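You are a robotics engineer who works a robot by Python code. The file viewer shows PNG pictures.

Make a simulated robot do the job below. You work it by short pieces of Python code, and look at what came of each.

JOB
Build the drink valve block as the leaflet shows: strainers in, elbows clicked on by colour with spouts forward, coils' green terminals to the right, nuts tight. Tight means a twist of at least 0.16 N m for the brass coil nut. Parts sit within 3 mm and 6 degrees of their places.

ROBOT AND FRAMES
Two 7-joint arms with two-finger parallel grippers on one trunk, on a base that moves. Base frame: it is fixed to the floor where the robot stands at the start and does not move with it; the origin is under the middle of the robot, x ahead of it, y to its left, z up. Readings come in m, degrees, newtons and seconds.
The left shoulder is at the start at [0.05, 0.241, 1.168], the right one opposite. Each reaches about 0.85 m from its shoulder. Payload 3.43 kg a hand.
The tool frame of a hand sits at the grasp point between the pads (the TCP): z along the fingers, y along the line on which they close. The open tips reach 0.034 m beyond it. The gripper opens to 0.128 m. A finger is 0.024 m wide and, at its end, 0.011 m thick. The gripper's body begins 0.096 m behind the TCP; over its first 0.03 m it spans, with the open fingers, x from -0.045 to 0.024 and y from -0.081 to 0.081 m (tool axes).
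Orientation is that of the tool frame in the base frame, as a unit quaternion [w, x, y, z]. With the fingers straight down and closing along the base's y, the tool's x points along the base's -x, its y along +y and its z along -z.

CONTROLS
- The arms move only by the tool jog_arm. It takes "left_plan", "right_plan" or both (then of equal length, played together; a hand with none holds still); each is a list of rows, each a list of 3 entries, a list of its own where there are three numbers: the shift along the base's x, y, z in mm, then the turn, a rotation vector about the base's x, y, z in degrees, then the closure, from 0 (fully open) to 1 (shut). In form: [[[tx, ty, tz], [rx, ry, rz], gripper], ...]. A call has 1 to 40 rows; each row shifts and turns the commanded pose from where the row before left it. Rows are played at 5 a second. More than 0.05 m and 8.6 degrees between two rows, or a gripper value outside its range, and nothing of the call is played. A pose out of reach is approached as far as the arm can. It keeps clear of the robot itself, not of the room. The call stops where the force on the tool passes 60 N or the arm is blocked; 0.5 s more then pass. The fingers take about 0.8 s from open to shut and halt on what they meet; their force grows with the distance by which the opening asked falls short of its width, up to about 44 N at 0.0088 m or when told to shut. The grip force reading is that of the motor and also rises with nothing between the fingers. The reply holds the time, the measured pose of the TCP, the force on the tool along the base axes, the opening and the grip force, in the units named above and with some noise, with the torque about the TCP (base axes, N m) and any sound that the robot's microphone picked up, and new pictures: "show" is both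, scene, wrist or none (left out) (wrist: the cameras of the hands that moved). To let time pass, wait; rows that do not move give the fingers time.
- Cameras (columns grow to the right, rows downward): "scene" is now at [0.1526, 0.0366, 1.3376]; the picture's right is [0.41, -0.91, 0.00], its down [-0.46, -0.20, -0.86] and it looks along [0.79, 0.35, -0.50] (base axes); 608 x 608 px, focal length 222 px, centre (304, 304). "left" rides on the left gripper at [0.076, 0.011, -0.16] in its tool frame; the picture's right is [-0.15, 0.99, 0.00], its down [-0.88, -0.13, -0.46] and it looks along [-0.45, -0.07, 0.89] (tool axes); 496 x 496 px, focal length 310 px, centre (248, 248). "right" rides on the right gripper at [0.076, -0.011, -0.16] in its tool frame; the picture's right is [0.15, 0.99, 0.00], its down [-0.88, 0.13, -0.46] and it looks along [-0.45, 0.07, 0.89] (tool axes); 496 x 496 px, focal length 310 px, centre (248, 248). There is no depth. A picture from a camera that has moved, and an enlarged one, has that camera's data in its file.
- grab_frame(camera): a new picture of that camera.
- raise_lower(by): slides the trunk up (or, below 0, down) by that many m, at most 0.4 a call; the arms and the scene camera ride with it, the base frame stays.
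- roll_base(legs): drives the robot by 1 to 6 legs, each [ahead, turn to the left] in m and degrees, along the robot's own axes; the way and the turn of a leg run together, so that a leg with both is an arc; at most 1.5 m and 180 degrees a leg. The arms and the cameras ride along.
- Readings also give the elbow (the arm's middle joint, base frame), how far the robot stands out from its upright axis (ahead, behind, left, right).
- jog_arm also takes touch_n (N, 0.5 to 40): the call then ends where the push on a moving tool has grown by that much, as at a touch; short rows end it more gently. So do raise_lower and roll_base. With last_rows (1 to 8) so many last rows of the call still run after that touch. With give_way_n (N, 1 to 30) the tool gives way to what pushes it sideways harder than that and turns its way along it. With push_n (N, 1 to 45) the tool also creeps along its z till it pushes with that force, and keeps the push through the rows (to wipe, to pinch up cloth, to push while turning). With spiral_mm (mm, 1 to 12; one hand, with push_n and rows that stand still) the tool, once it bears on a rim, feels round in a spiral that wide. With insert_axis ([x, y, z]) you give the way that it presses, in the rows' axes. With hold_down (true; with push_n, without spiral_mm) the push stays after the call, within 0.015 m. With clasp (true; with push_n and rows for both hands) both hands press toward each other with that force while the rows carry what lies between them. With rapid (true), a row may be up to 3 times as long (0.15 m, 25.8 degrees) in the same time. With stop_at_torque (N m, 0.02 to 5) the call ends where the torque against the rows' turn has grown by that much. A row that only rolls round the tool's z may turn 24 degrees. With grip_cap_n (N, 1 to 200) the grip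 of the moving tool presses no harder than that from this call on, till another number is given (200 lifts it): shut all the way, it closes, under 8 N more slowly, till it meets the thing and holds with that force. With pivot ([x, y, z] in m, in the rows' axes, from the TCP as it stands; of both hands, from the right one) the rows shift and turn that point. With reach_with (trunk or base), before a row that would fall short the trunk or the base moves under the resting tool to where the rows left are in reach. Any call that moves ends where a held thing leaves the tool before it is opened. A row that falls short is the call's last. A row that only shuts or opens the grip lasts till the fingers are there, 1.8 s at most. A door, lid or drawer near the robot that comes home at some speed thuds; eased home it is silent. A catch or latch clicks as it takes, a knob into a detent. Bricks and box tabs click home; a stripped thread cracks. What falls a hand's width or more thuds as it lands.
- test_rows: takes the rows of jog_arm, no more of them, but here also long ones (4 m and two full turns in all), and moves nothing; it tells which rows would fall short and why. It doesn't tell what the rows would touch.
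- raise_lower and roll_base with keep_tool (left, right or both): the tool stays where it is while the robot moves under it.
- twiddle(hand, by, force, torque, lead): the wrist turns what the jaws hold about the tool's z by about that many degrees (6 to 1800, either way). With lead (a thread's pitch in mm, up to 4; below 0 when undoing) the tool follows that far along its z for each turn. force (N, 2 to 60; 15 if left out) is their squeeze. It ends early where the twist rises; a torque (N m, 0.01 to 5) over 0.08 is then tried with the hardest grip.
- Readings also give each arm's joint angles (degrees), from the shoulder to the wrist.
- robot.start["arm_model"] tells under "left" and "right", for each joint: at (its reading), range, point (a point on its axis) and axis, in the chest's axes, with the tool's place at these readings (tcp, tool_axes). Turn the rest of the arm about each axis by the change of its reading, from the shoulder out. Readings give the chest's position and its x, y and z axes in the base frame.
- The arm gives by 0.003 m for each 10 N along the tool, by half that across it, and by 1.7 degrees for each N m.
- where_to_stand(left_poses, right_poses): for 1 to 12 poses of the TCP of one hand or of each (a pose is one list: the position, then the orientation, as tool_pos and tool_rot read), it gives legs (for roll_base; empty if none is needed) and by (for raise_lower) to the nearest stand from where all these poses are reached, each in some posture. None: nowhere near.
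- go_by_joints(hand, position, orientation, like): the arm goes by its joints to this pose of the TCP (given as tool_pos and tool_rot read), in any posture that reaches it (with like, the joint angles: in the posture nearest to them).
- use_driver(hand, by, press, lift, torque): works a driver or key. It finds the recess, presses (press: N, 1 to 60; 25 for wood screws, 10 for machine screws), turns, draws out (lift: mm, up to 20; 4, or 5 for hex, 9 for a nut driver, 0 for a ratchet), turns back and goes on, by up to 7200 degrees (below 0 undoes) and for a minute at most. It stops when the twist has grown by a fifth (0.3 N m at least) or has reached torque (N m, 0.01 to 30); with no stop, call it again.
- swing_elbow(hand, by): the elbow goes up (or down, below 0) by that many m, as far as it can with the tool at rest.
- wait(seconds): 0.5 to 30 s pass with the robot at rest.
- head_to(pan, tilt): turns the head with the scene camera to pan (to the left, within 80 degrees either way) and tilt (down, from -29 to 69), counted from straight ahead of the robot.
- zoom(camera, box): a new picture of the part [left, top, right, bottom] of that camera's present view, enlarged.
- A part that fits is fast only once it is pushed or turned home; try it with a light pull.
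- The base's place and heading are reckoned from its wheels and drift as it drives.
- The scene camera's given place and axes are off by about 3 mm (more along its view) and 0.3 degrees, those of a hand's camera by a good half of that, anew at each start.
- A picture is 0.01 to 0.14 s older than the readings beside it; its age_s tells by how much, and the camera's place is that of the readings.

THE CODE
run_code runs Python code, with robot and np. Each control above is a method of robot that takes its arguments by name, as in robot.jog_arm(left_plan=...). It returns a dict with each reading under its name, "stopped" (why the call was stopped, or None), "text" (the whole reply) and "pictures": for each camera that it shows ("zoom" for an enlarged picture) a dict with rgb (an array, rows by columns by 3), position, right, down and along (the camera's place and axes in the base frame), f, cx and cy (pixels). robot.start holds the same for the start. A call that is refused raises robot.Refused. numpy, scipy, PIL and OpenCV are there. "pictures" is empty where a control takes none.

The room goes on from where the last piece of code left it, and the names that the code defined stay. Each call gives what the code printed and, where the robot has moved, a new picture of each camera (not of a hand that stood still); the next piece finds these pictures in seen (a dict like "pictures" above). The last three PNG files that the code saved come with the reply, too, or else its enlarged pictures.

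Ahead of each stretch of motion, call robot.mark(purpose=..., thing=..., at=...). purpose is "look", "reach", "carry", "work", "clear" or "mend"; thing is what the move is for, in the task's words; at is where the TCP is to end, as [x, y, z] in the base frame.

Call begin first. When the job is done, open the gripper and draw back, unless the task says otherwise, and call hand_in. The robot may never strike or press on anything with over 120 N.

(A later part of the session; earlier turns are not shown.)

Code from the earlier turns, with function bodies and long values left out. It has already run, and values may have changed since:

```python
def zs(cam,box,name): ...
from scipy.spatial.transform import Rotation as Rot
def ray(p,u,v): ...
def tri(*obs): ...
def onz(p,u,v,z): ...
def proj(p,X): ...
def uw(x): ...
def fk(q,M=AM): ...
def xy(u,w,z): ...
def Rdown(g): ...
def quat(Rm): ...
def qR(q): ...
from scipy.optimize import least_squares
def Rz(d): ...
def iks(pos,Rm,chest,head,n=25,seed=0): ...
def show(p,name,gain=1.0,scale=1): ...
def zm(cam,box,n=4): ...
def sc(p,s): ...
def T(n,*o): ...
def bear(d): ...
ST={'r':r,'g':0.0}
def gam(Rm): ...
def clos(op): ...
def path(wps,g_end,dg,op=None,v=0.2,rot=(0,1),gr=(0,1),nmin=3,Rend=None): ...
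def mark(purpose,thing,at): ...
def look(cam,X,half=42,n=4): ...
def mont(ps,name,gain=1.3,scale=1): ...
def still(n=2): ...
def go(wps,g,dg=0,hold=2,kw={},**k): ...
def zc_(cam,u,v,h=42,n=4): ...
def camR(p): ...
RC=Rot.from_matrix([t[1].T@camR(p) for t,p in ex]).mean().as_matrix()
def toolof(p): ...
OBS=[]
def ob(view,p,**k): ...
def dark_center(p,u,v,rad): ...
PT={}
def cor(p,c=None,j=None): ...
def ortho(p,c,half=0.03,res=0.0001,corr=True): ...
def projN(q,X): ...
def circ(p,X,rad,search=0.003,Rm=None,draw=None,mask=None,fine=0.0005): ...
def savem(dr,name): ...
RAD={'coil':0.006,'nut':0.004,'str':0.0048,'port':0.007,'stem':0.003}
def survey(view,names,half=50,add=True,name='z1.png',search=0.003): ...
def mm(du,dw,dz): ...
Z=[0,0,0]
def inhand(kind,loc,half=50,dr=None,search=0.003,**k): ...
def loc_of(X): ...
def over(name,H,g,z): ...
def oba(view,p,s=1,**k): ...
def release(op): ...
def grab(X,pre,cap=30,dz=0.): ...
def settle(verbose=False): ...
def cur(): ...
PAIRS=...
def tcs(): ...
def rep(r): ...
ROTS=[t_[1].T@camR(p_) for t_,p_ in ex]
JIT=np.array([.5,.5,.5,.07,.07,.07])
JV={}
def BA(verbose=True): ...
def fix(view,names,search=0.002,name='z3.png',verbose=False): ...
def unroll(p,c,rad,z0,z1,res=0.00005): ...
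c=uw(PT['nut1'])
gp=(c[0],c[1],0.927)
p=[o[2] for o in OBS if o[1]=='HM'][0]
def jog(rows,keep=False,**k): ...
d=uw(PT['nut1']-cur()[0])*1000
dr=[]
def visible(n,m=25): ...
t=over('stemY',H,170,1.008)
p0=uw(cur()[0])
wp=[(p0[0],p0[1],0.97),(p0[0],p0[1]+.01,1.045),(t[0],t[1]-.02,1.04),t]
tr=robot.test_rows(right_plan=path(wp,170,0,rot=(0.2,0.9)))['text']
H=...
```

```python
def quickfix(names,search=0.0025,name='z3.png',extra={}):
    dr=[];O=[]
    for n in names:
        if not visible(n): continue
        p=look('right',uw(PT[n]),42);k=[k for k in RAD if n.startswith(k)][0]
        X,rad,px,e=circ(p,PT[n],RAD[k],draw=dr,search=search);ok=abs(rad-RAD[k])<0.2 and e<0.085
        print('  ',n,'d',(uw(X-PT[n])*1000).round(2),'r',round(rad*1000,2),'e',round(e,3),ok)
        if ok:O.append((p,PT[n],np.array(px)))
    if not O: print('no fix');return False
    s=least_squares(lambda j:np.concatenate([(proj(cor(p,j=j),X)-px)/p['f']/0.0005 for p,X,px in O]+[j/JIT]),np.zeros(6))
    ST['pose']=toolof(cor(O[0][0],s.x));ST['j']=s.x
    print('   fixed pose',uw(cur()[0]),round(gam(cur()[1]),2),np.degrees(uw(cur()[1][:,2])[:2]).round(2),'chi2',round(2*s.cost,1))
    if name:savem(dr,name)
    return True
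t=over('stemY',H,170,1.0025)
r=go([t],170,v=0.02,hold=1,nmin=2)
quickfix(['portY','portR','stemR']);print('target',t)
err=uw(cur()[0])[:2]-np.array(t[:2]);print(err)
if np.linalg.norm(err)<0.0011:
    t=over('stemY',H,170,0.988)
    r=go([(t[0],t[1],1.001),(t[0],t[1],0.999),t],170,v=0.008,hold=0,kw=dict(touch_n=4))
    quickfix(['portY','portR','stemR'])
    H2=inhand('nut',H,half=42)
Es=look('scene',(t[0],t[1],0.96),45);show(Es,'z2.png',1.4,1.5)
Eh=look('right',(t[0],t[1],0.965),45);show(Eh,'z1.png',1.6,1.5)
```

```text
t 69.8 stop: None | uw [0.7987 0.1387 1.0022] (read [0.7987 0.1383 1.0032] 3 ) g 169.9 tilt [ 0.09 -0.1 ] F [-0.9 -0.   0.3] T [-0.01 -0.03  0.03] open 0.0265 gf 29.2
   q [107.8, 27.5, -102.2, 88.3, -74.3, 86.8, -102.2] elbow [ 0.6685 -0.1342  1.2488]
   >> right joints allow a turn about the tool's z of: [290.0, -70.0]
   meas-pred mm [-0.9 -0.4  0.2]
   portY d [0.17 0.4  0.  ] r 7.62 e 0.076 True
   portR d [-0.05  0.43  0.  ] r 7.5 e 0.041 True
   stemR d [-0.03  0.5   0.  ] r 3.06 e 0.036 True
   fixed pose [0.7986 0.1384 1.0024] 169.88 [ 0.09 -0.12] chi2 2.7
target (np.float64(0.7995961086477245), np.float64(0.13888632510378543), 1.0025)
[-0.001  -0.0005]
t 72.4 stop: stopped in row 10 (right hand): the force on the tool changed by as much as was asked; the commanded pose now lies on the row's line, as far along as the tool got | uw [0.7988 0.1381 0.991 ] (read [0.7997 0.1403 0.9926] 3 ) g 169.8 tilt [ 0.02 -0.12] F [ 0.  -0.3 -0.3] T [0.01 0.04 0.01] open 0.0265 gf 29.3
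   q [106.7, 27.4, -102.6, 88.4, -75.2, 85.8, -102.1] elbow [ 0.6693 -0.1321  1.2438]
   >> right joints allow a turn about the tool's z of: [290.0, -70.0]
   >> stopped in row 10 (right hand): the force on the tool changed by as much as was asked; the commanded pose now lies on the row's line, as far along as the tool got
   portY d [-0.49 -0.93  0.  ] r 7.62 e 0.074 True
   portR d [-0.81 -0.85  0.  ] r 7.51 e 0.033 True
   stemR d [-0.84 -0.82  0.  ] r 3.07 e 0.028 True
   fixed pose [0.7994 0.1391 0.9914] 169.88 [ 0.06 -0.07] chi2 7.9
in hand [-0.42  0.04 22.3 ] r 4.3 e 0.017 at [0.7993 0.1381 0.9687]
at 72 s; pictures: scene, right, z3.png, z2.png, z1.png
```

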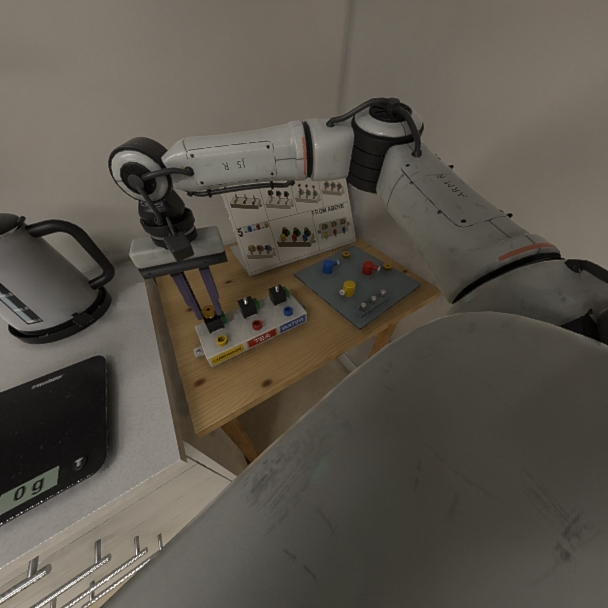

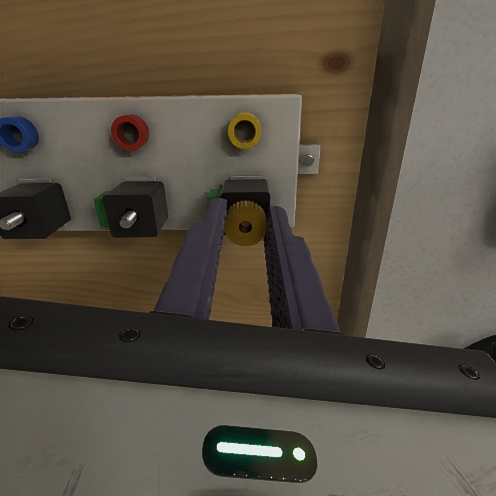

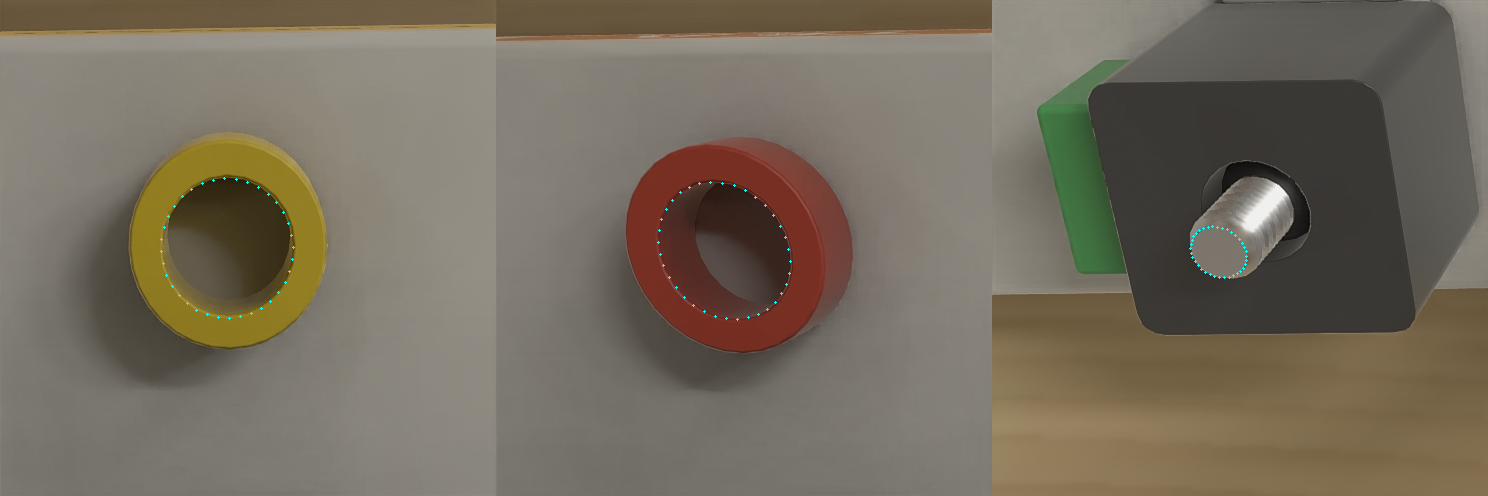

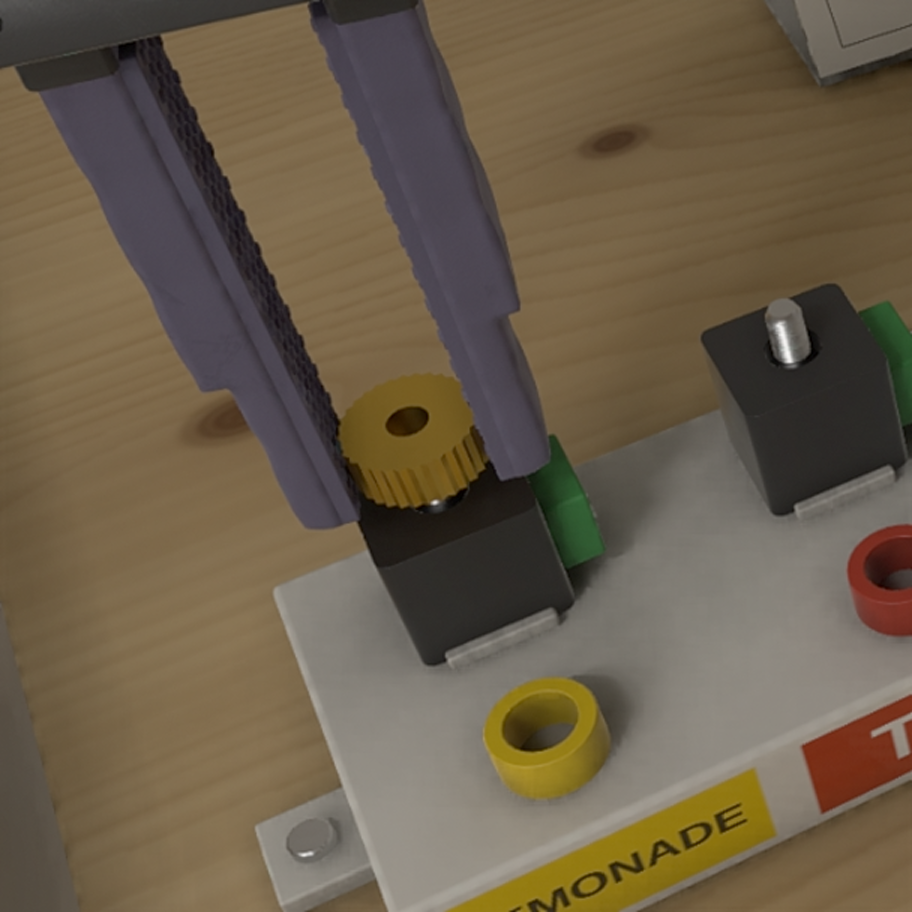

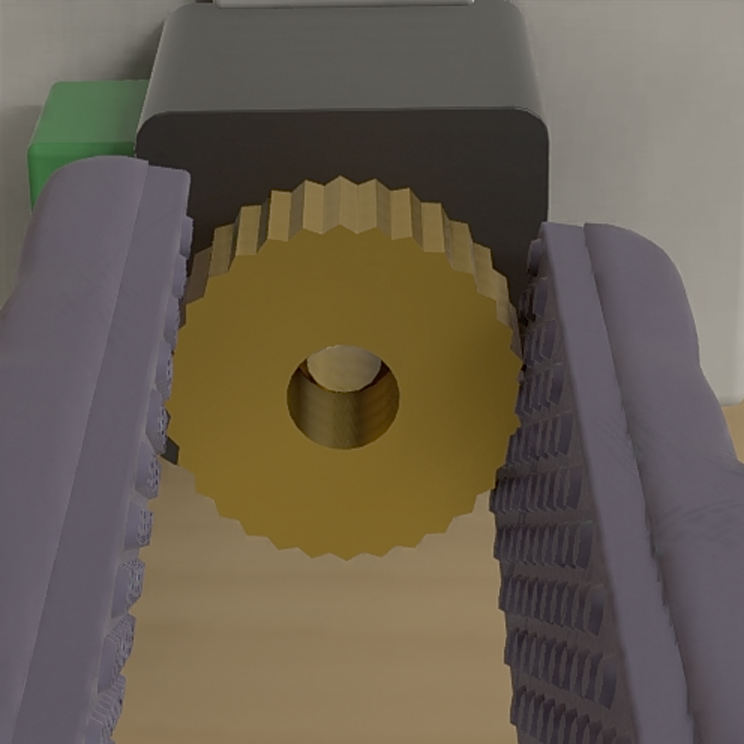

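```python
def nuttop(stem,z0,draw=None):
    # height of the nut's top from the head camera, on the stem's axis
    X=PT[stem].copy();X[2]=z0;p=look('scene',uw(X),45);Xn,rad,px,e=circ(p,X,0.0042,search=0.004,draw=draw)
    o,d=ray(cor(p),*px);s=((X-o)[:2]@d[:2])/(d[:2]@d[:2]);Y=o+s*d;return round(Y[2],4),(uw(Y-X)[:2]*1000).round(1),round(rad*1000,2)
def twid(**k):
    r=robot.twiddle(hand='right',**k);rep(r);ST['g']=clos(r['right_opening'])
    ST['pose']=((cur()[0]+np.array(r['right_tool_pos']))/2,cur()[1]);return r
print(nuttop('stemY',0.969))
mark('work','first brass coil nut',(t[0],t[1],0.987))
r=twid(by=540,force=15,torque=0.25,lead=1.25)
print(nuttop('stemY',0.967))
quickfix(['portY','portR','stemR'],name=None)
Es=look('scene',(t[0],t[1],0.96),45);show(Es,'z2.png',1.4,1.5)
Eh=look('right',(t[0],t[1],0.965),45);show(Eh,'z1.png',1.6,1.5)
H2=inhand('nut',H,half=42)
```

```text
(np.float64(0.9687), array([0. , 0.3]), np.float64(4.17))
t 92.0 stop: None | uw [0.7993 0.1386 0.9891] (read [0.8004 0.1393 0.99  ] 3 ) g -9.9 tilt [-0.4 -0. ] F [-0.1  0.1 -0.4] T [0. 0. 0.] open 0.0416 gf 0.0
   q [102.2, 27.8, -96.7, 87.6, -78.8, 89.8, 78.0] elbow [ 0.6723 -0.13    1.2248]
   >> right_mean force: [0.06, -0.27, 0.26]
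   >> fingers rolled: 540.0
   >> strokes: 4
(np.float64(0.9668), array([0. , 0.2]), np.float64(4.19))
   portY d [-0.86 -0.24  0.  ] r 7.62 e 0.042 True
   portR d [-0.96 -0.31  0.  ] r 7.6 e 0.053 True
   stemR d [-0.8 -0.3  0. ] r 3.17 e 0.068 True
   fixed pose [0.8    0.1388 0.9889] -9.89 [-0.35  0.02] chi2 2.1
in hand [ 0.2  0.1 22.3] r 4.28 e 0.02 at [0.7993 0.1385 0.9668]
at 92 s; pictures: scene, right, z2.png, z1.png
```

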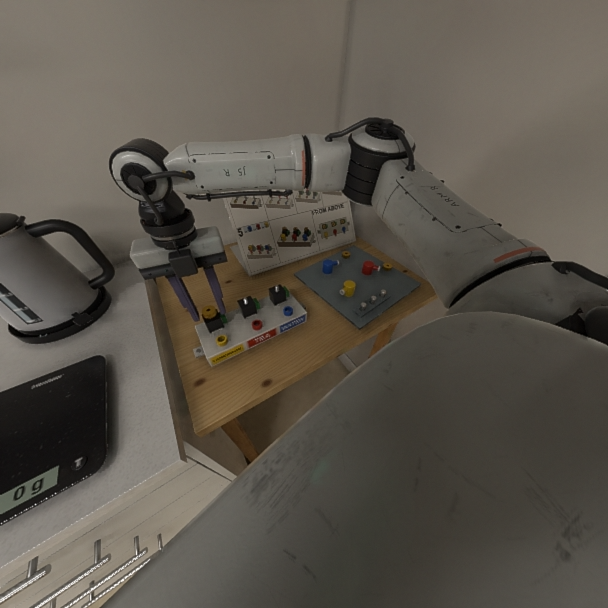

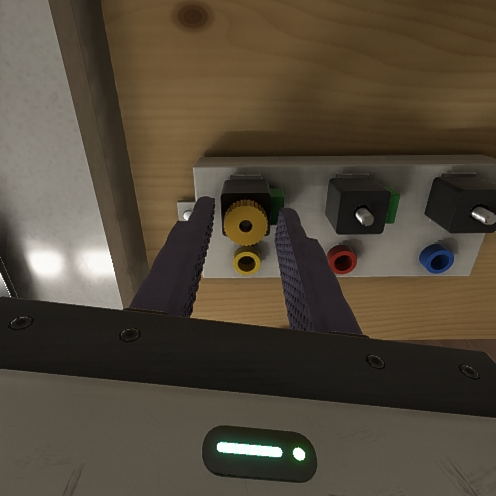

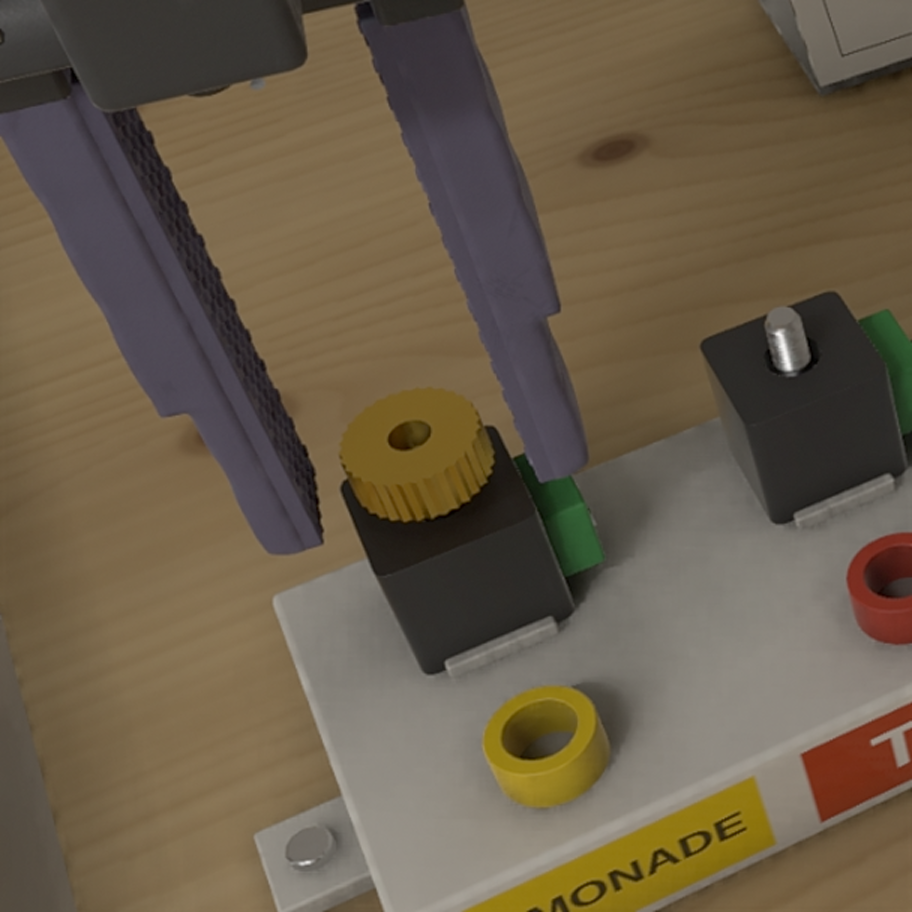

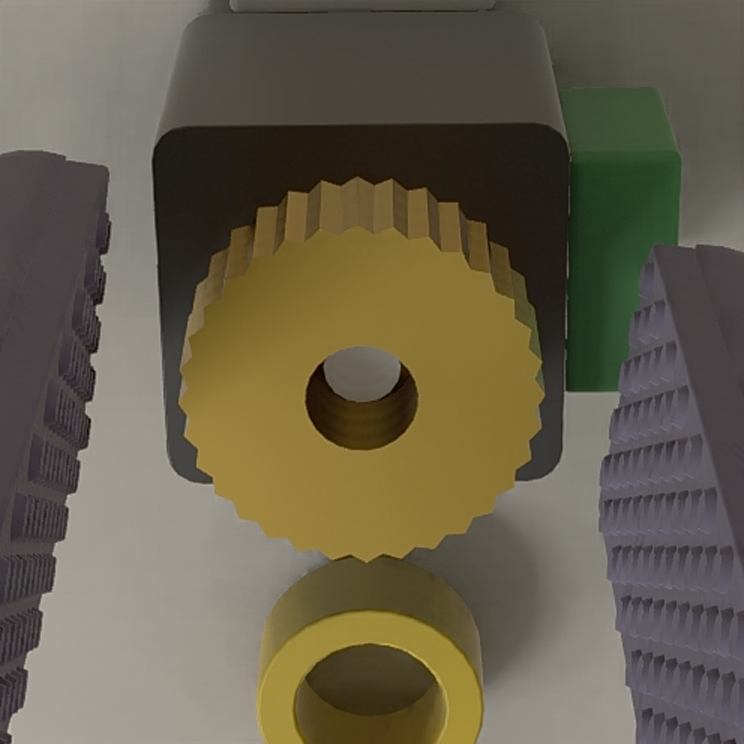

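```python
r=twid(by=1200,force=15,torque=0.25,lead=1.25)
print(r['text'])
print(nuttop('stemY',0.965))
Es=look('scene',(t[0],t[1],0.96),45);show(Es,'z2.png',1.4,1.5)
Eh=look('right',(t[0],t[1],0.965),45);show(Eh,'z1.png',1.6,1.5)
H2=inhand('nut',H,half=42)
```

```text
t 142.7 stop: the twist at the wrist rose to the torque asked for | uw [0.7998 0.1385 0.986 ] (read [0.8007 0.1403 0.9854] 3 ) g 75.6 tilt [-0.42 -0.01] F [-0.4 -0.1  0.3] T [-0.03  0.01  0.02] open 0.0418 gf 0.1
   q [89.2, 27.4, -78.8, 87.7, -90.7, 101.0, -6.5] elbow [ 0.68   -0.1295  1.167 ]
   >> right_mean force: [-0.15, 0.23, -0.24]
   >> fingers rolled: 934.0
   >> strokes: 8
   >> stopped: the twist at the wrist rose to the torque asked for
clock: 142.7
left_tool_pos: [0.1639, 0.8359, 1.2074]
left_tool_rot: [-0.001, -0.374, 0.927, 0.0]
left_wrist_force: [0.1, 0.2, -0.7]
left_mean force: [-0.17, -0.12, -0.27]
left_torque: [0.01, 0.01, -0.03]
left_opening: 0.128
left_grip_force: 0.1
left_joint angles: [-12.0, 132.4, 33.0, 93.0, 133.0, -100.6, 24.4]
left_elbow: [-0.1081, 0.725, 1.3775]
right_tool_pos: [0.5754, 0.5742, 0.9854]
right_tool_rot: [-0.001, 0.569, 0.822, -0.003]
right_wrist_force: [-0.3, -0.3, 0.3]
right_mean force: [-0.15, 0.23, -0.24]
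right_torque: [-0.03, -0.01, 0.02]
right_opening: 0.0418
right_grip_force: 0.1
right_joint angles: [89.2, 27.4, -78.8, 87.7, -90.7, 101.0, -6.5]
right_elbow: [0.6313, 0.2839, 1.167]
trunk travel left (down, up): [-0.338, 0.063]
robot x, y, heading: [0.1328, 0.3182, 44.1]
stands out: [0.567, 0.28, 0.536, 0.433]
chest position: [0.1335, 0.3159, 1.1657]
chest axes: [[0.72, 0.6939, 0.0], [-0.6939, 0.72, 0.0], [0.0, 0.0, 1.0]]
head pan, tilt: [-42.0, 45.9]
fingers rolled: 934.0
strokes: 8
stopped: the twist at the wrist rose to the torque asked for
(np.float64(0.9635), array([-0.1, -2.8]), np.float64(4.27))
in hand [-0.19  0.03 22.3 ] r 4.28 e 0.022 at [0.7996 0.1383 0.9637]
at 143 s; pictures: scene, right, z2.png, z1.png
```

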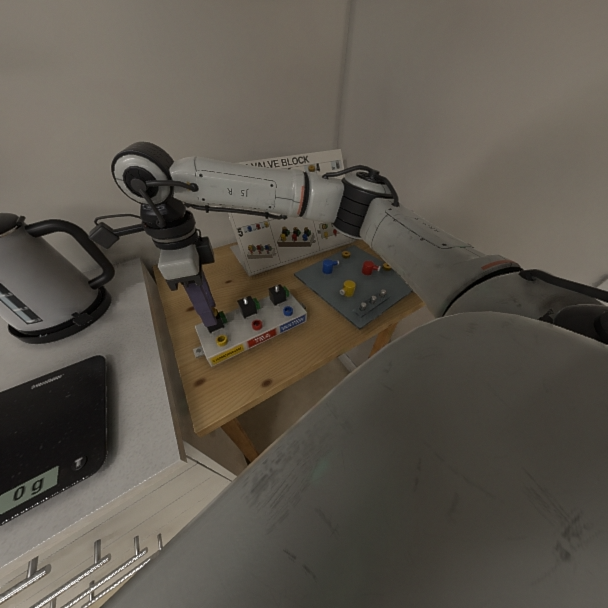

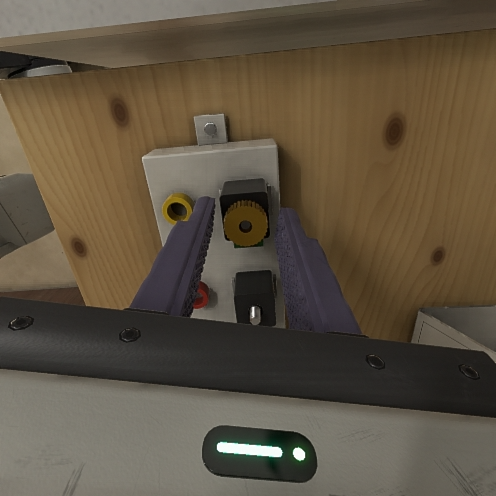

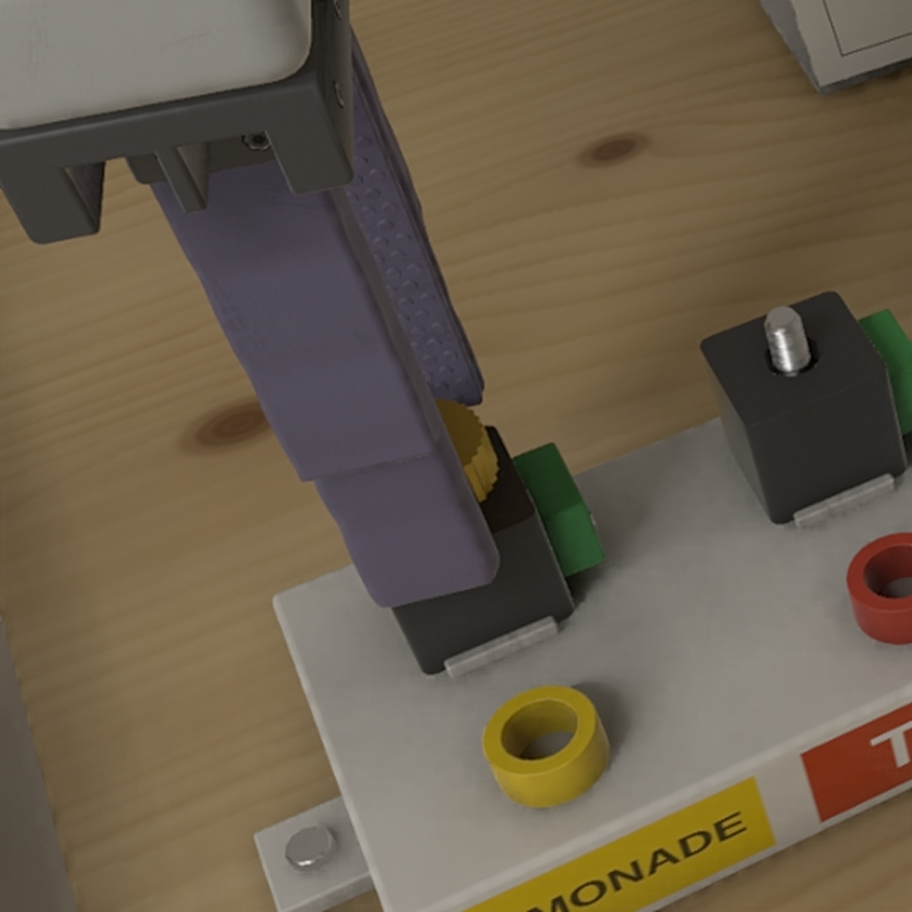

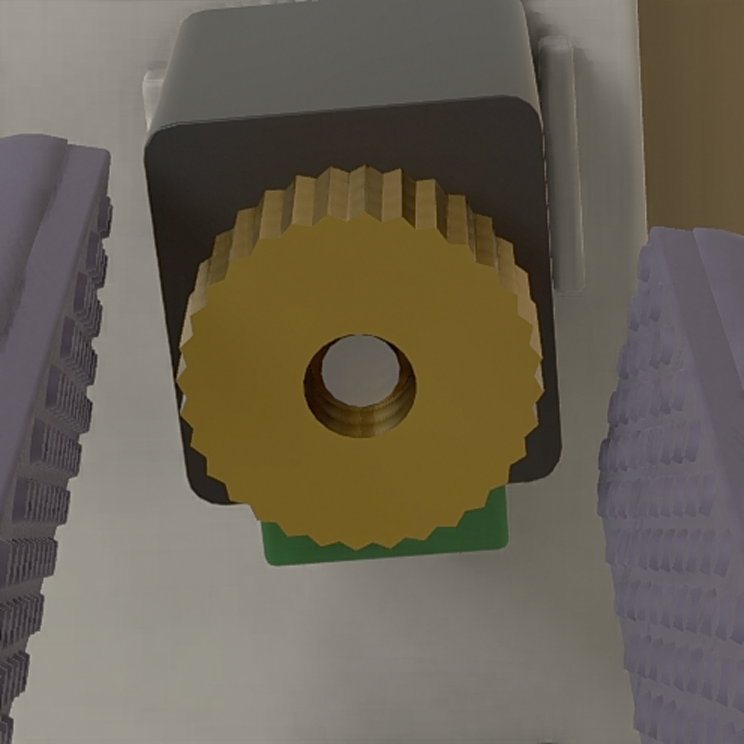

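```python
sp=cor(dict(seen['scene'],cam='scene'))
BL=onz(sp,248,276,0.881);BR=onz(sp,356,240,0.881);e_=(BL-BR)/np.linalg.norm(BL-BR)
for B_,(u,v) in ((BL,(211,165)),(BR,(340,149))):
    o,d=ray(sp,u,v);print(uw(B_),uw(o+d*((B_-o)@e_)/(d@e_)))
def reach(c,z,g,op,dg=0,up=1.055,v=0.2,zin=1.02):
    p0=uw(cur()[0]);gp=(c[0],c[1],z)
    wp=[(p0[0],p0[1],p0[2]+0.6*(up-p0[2])),(p0[0],p0[1]-.005,up),(gp[0],gp[1]+.005,zin),(gp[0],gp[1],z+0.04),gp]
    tr=robot.test_rows(right_plan=path(wp,g,dg,rot=(0.2,0.8),v=v))['text'];print(tr)
    if not tr.startswith('every'): raise Exception('not in reach')
    return go(wp,g,dg,rot=(0.2,0.8),op=op,gr=(0.3,0.7),v=v)
def seeloc(n,rad,search=0.004,name='z1.png'):
    dr=[];p=look('right',uw(PT[n]),42);X,rr,px,e=circ(p,PT[n],rad,search=search,draw=dr);p0,Rm=toolof(p)
    # take the depth from the blended height of the hand
    o,d=ray(cor(p),*px);o=Rm.T@(o-p0);d=Rm.T@d;zl=cur()[0][2]-PT[n][2];l=o+d*(zl-o[2])/d[2]
    print('local',(l*1000).round(2),'r',round(rr*1000,2),'e',round(e,3),'world d',(uw(X-PT[n])*1000).round(1));savem(dr,name);return l
```

```text
[ 0.9692 -0.0062  0.881 ] [ 1.1036 -0.0112  1.1493]
[ 0.9531 -0.4348  0.881 ] [ 1.1058 -0.4405  1.1416]
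at 143 s; pictures: none, as the robot has not moved
```

```python
c=uw(PT['nut2'])
mark('reach','second brass coil nut',(c[0],c[1],0.926))
r=reach(c,0.928,100,0.044)
l=seeloc('nut2',0.0043)
HOb=zm('right',[0,0,496,496])
```

```text
every row is in reach
t 146.6 stop: None | uw [ 0.8765 -0.3182  0.9299] (read [ 0.8785 -0.3175  0.9297] 3 ) g 99.8 tilt [-0.39 -0.16] F [0.  0.6 0. ] T [ 0.    0.   -0.01] open 0.0446 gf 0.1
   q [87.7, 62.0, -85.6, 50.7, -92.4, 91.4, -102.2] elbow [ 0.5798 -0.286   1.1609]
   >> right_mean force: [-0.04, 0.39, -0.21]
   >> right joints allow a turn about the tool's z of: [270.0, -70.0]
   meas-pred mm [-0.1  0.2  1.8]
local [-0.73  0.06 24.99] r 4.32 e 0.023 world d [-1.  -1.2  0. ]
at 147 s; pictures: scene, right, z1.png
```

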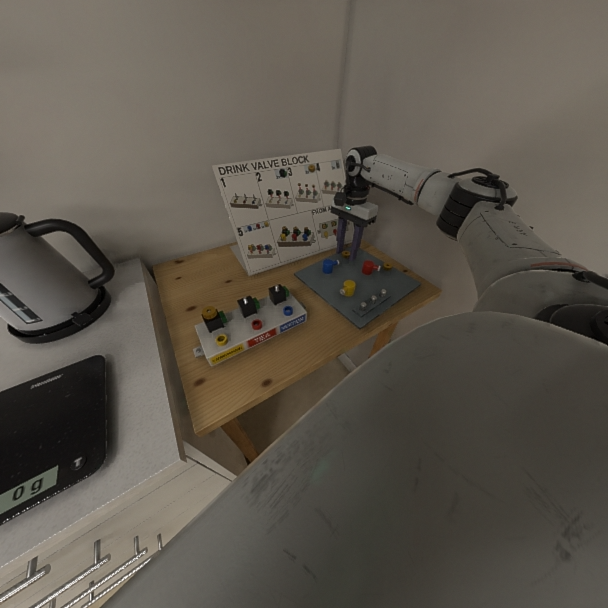

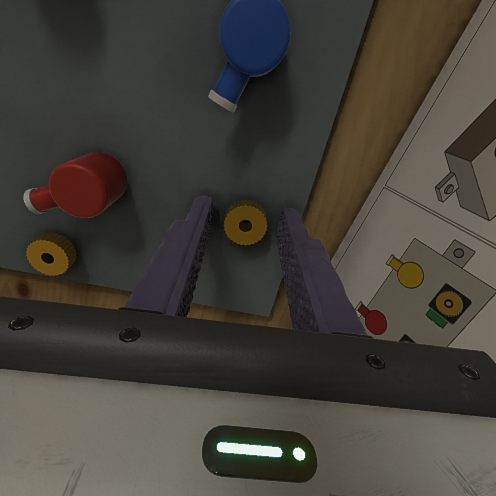

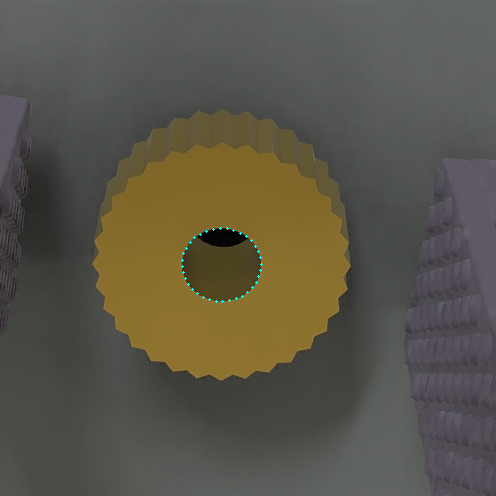

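```python
def close_on(l,zt,pre,cap=30,k=0.8):
    d=cur()[1]@np.array([k*l[0],k*l[1],l[2]-zt])*1000
    return jog([[(d/2).tolist(),Z,clos(pre+0.004)],[(d/2).tolist(),Z,clos(pre)],[Z,Z,1.0],[Z,Z,1.0]],grip_cap_n=cap)
def inhand_r(kind,loc,rtrue,**k):
    g=robot.grab_frame(camera='right')['pictures']['right'];p0,Rm=toolof(g);X=p0+Rm@np.array(loc)
    p=look('right',uw(X),42,8);X,rad,px,e=circ(p,X,RAD[kind],Rm=Rm,**k);o=cor(p)['position'];Y=o+(X-o)*rtrue/rad
    l=Rm.T@((X+Y)/2-p0);print('in hand',(Rm.T@(X-p0)*1000).round(2),'by size',(Rm.T@(Y-p0)*1000).round(2),round(rad*1000,3),round(e,3));return l
def carry(t,g,dg,what,zend,up=1.05,rot=(0.2,0.9),v=0.2):
    p0=uw(cur()[0])
    wp=[(p0[0],p0[1],p0[2]+0.05),(p0[0],p0[1]+.01,up),(t[0],t[1]-.015,up),t]
    tr=robot.test_rows(right_plan=path(wp,g,dg,rot=rot,v=v))['text'];print(tr)
    if not tr.startswith('every'): raise Exception('not in reach')
    mark('carry',what,(t[0],t[1],zend))
    return go(wp,g,dg,rot=rot,hold=2,v=v)
r=close_on(l,0.0225,0.036)
H=inhand_r('nut',[0,0,cur()[0][2]-PT['nut2'][2]],0.0043)
assert 0.025<r['right_opening']<0.029 and abs(H[0])<0.0013
t=over('stemR',H,170,1.006)
r=carry(t,170,70,'second brass coil nut onto the tea stem',0.9915)
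quickfix(['portY','portR','portB','stemB']);print('target',t)
H2=inhand_r('nut',H,0.0043)
```

```text
t 148.1 stop: None | uw [ 0.8771 -0.3177  0.9255] (read [ 0.8787 -0.3182  0.927 ] 3 ) g 99.8 tilt [-0.26 -0.15] F [-0.4  0.3  0.4] T [-0.02  0.    0.  ] open 0.027 gf 28.9
   q [87.4, 62.1, -85.6, 50.8, -92.3, 91.1, -102.2] elbow [ 0.5795 -0.2842  1.1605]
   >> right_mean force: [0.06, -0.58, 0.32]
   >> right joints allow a turn about the tool's z of: [270.0, -70.0]
   meas-pred mm [ 0.3  0.5 -0.4]
in hand [ 0.31  0.04 22.28] by size [-0.04  0.09 23.12] 4.28 0.02
every row is in reach
t 151.7 stop: None | uw [0.7984 0.0562 1.0051] (read [0.7998 0.0559 1.0062] 3 ) g 170.0 tilt [-0.02 -0.14] F [-0.  -0.6 -0.6] T [0.01 0.   0.03] open 0.027 gf 29.8
   q [94.7, 41.3, -83.0, 95.2, -85.5, 99.8, -106.6] elbow [ 0.6475 -0.1986  1.1894]
   >> right_mean force: [0.18, -0.01, -0.64]
   >> right joints allow a turn about the tool's z of: [280.0, -60.0]
   meas-pred mm [ 0.2 -2.6 -0.4]
   portY d [-0.88  0.16  0.  ] r 7.59 e 0.028 True
   portR d [-0.89  0.29  0.  ] r 7.41 e 0.034 True
   portB d [-1.06  0.46  0.  ] r 7.5 e 0.027 True
   stemB d [-1.16  0.51  0.  ] r 3.02 e 0.023 True
   fixed pose [0.7992 0.056  1.0056] 170.02 [ 0.04 -0.17] chi2 4.6
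target (np.float64(0.7989100610421085), np.float64(0.05867957176161723), 1.006)
in hand [ 0.16  0.06 22.7 ] by size [ 0.09  0.07 22.87] 4.296 0.002
at 152 s; pictures: scene, right, z3.png
```

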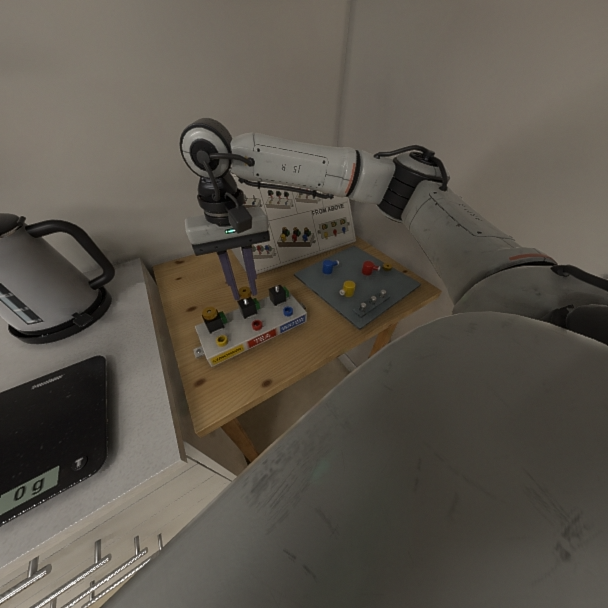

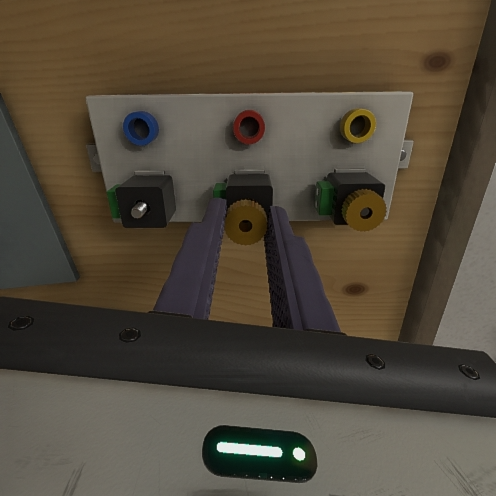

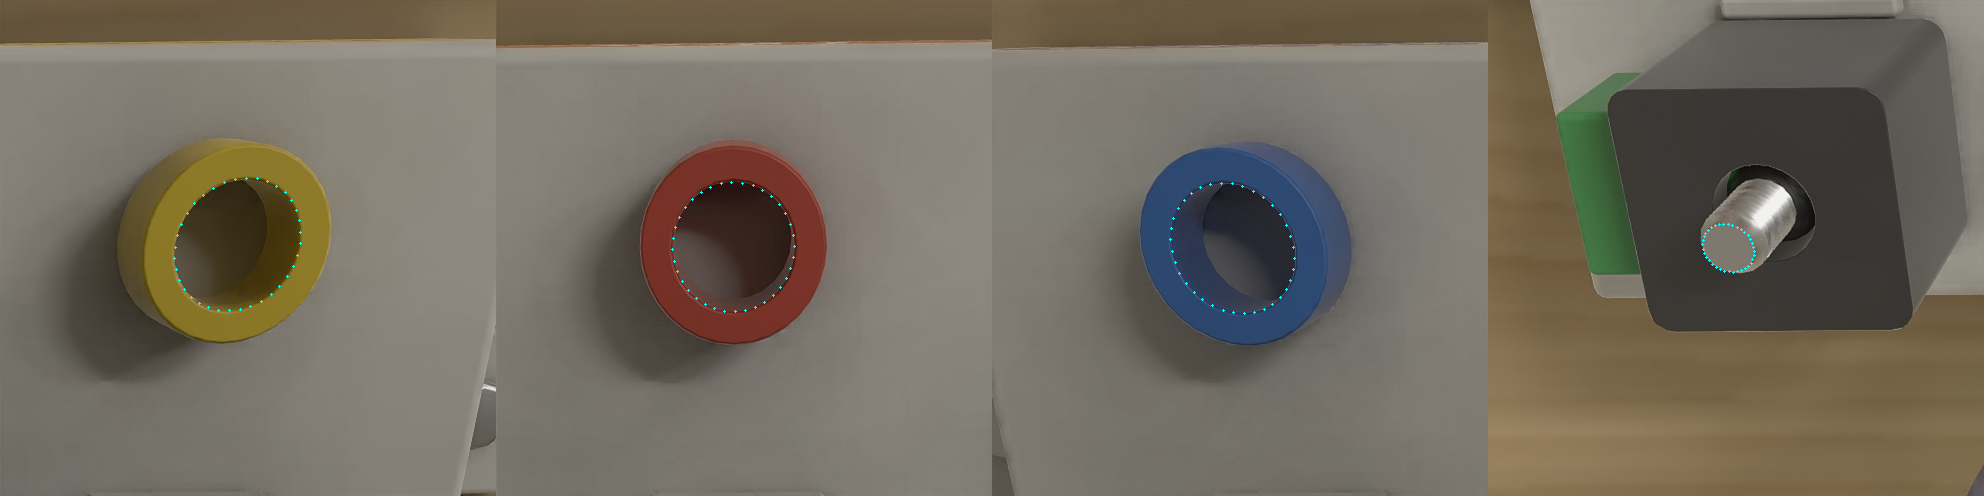

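```python
def set_nut(stem,refs,g):
    t=over(stem,H,g,0.9603+0.0175+H[2]+0.002)
    r=go([t],g,v=0.02,hold=1,nmin=2)
    quickfix(refs,name=None);err=uw(cur()[0])[:2]-np.array(t[:2]);print('err',err)
    if np.linalg.norm(err)>0.0015: return None
    z0=t[2];t=over(stem,H,g,0.969+H[2]-0.0035)
    r=go([(t[0],t[1],z0-.0015),(t[0],t[1],z0-.0035),t],g,v=0.008,hold=0,kw=dict(touch_n=4))
    quickfix(refs,name=None);print('nut top',cur()[0][2]-H[2],'err',uw(cur()[0])[:2]-np.array(t[:2]))
    Eh=look('right',(t[0],t[1],0.965),45);show(Eh,'z1.png',1.6,1.5)
    return r
r=set_nut('stemR',['portY','portR','portB','stemB'],170)
```

```text
t 152.7 stop: None | uw [0.7995 0.0598 1.0034] (read [0.7982 0.0601 1.0034] 3 ) g 170.0 tilt [-0.01 -0.15] F [ 0.6 -0.  -0.9] T [0.01 0.01 0.  ] open 0.027 gf 29.3
   q [94.5, 40.9, -83.1, 95.3, -85.7, 99.5, -106.2] elbow [ 0.6511 -0.197   1.1899]
   >> right joints allow a turn about the tool's z of: [280.0, -60.0]
   meas-pred mm [-0.1  1.3  0.9]
   portY d [0.86 0.9  0.  ] r 7.62 e 0.031 True
   portR d [0.92 0.64 0.  ] r 7.45 e 0.045 True
   portB d [0.82 0.46 0.  ] r 7.54 e 0.034 True
   stemB d [1.02 0.49 0.  ] r 3.04 e 0.026 True
   fixed pose [0.7987 0.0592 1.0028] 170.01 [-0.06 -0.19] chi2 5.5
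err [-0.0002  0.0005]
t 155.3 stop: stopped in row 11 (right hand): the force on the tool changed by as much as was asked; the commanded pose now lies on the row's line, as far along as the tool got | uw [0.798  0.0584 0.9912] (read [0.7989 0.059  0.992 ] 3 ) g 170.0 tilt [0.11 0.25] F [-1.1 -2.1  0.6] T [0.02 0.05 0.03] open 0.027 gf 29.2
   q [93.2, 41.5, -83.4, 95.9, -86.6, 98.1, -106.2] elbow [ 0.6491 -0.201   1.1882]
   >> right joints allow a turn about the tool's z of: [280.0, -60.0]
   >> stopped in row 11 (right hand): the force on the tool changed by as much as was asked; the commanded pose now lies on the row's line, as far along as the tool got
   portY d [-0.72 -0.35  0.  ] r 7.6 e 0.025 True
   portR d [-0.74 -0.23  0.  ] r 7.41 e 0.042 True
   portB d [-0.93 -0.01  0.  ] r 7.5 e 0.037 True
   stemB d [-1.04  0.02  0.  ] r 3.02 e 0.024 True
   fixed pose [0.7987 0.0586 0.9917] 170.01 [0.15 0.25] chi2 4.3
nut top 0.9690486947657774 err [-0.0002 -0.0001]
at 155 s; pictures: scene, right, z1.png
```

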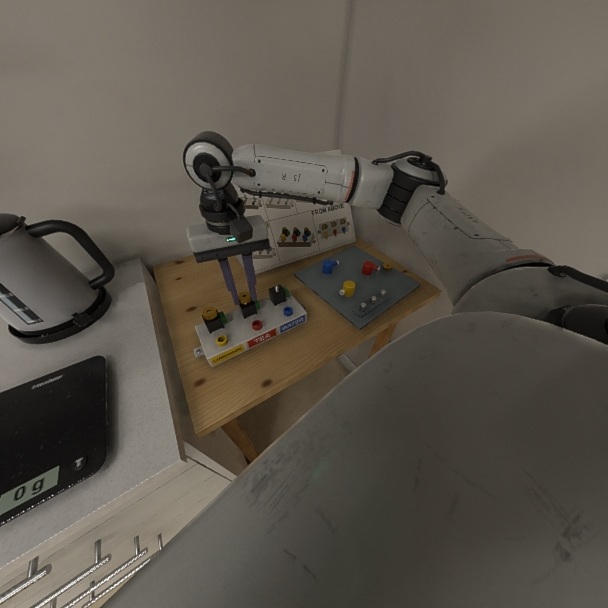

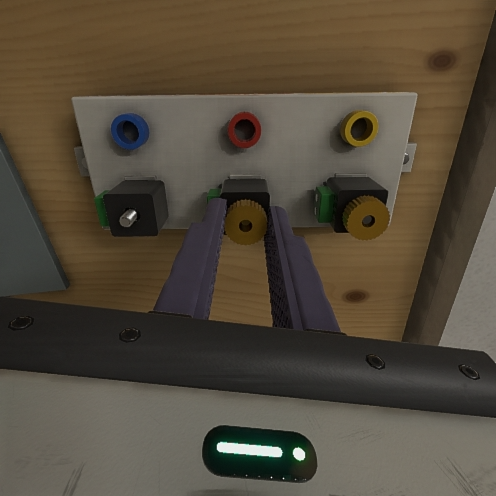

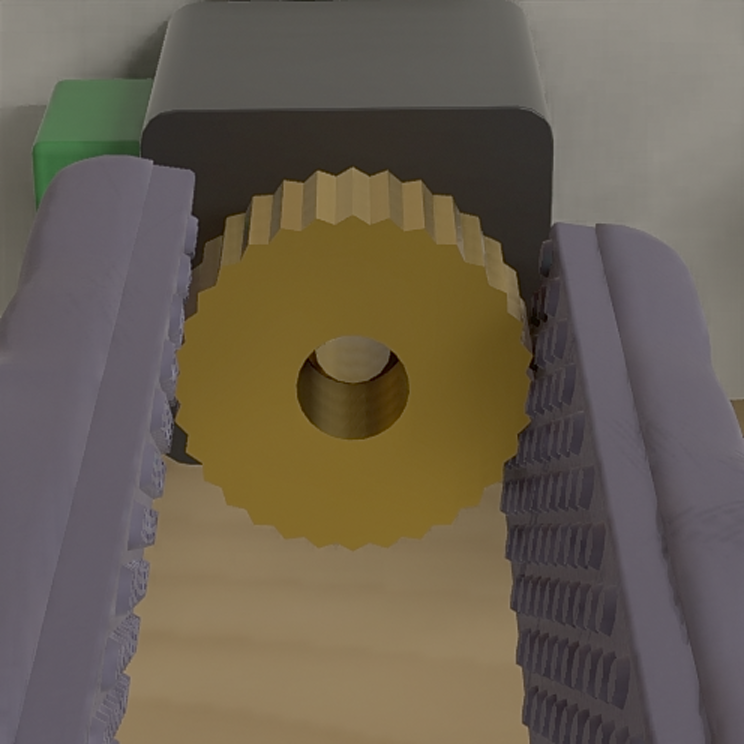

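```python
t=uw(PT['stemR'])
mark('work','second brass coil nut',(t[0],t[1],0.9865))
r=twid(by=1800,force=15,torque=0.25,lead=1.25)
print(nuttop('stemR',0.964),nuttop('stemY',0.964))
Es=look('scene',(t[0],t[1]+.02,0.96),45);show(Es,'z2.png',1.4,1.5)
Eh=look('right',(t[0],t[1],0.965),45);show(Eh,'z1.png',1.6,1.5)
H2=inhand('nut',H,half=42)
```

```text
t 212.8 stop: None | uw [0.7994 0.0592 0.9863] (read [0.798  0.0583 0.987 ] 3 ) g -90.9 tilt [0.33 0.44] F [-0.1  0.1  1.3] T [-0.    0.01 -0.01] open 0.0424 gf 0.0
   q [77.9, 38.5, -63.2, 96.4, -97.7, 109.4, 154.1] elbow [ 0.6515 -0.1891  1.1258]
   >> right_mean force: [-0.32, -0.11, -0.41]
   >> fingers rolled: 1520.0
   >> strokes: 9
(np.float64(0.9623), array([0.8, 3.6]), np.float64(4.1)) (np.float64(0.9637), array([0. , 0.1]), np.float64(4.22))
in hand [ 0.06  0.1  22.7 ] r 4.25 e 0.024 at [0.7995 0.0594 0.9636]
at 213 s; pictures: scene, right, z2.png, z1.png
```

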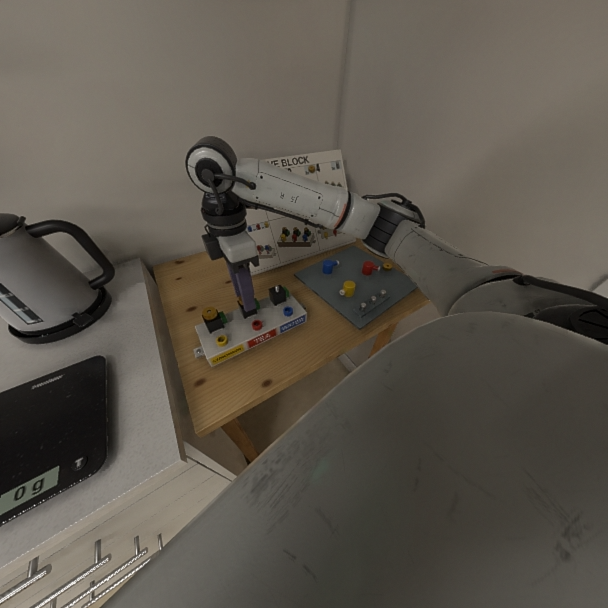

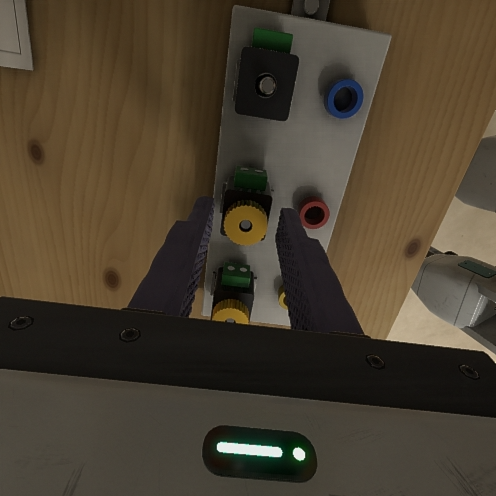

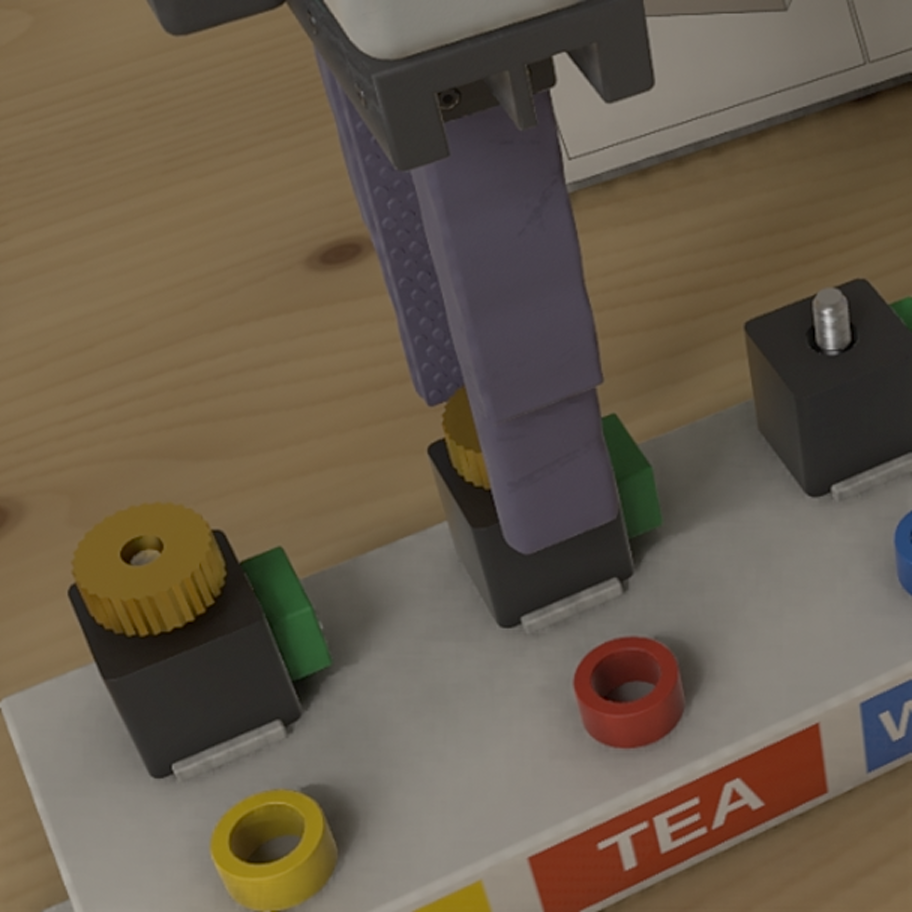

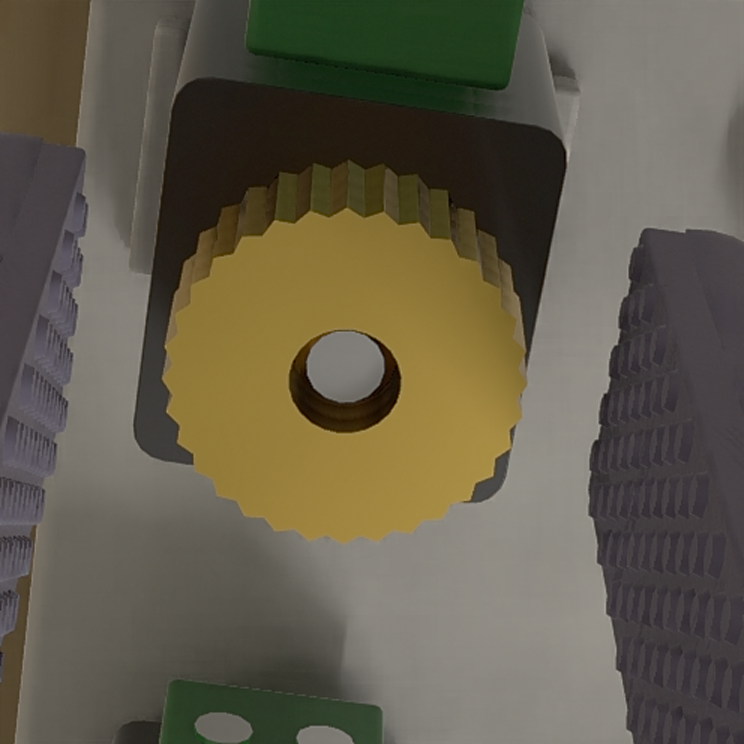

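```python
r=twid(by=300,force=15,torque=0.25,lead=1.25)
print(nuttop('stemR',0.964),nuttop('stemY',0.964))
Es=look('scene',(t[0],t[1]+.02,0.96),45);show(Es,'z2.png',1.4,1.5)
Eh=look('right',(t[0],t[1],0.965),45);show(Eh,'z1.png',1.6,1.5)
H2=inhand('nut',H,half=42)
```

```text
t 239.2 stop: None | uw [0.7995 0.0579 0.9856] (read [0.7999 0.0586 0.987 ] 3 ) g -30.3 tilt [0.09 0.3 ] F [-1.2  0.4 -0.1] T [-0.02  0.01 -0.04] open 0.0416 gf 0.2
   q [78.8, 38.6, -64.5, 96.0, -97.0, 108.8, 93.5] elbow [ 0.6553 -0.1877  1.1261]
   >> right_mean force: [-0.1, 0.77, 0.38]
   >> fingers rolled: 300.0
   >> strokes: 4
(np.float64(0.9632), array([0. , 0.2]), np.float64(4.22)) (np.float64(0.9636), array([0. , 0.2]), np.float64(4.17))
in hand [-0.65 -0.31 22.7 ] r 4.25 e 0.023 at [0.7991 0.0586 0.9629]
at 239 s; pictures: scene, right, z2.png, z1.png
```

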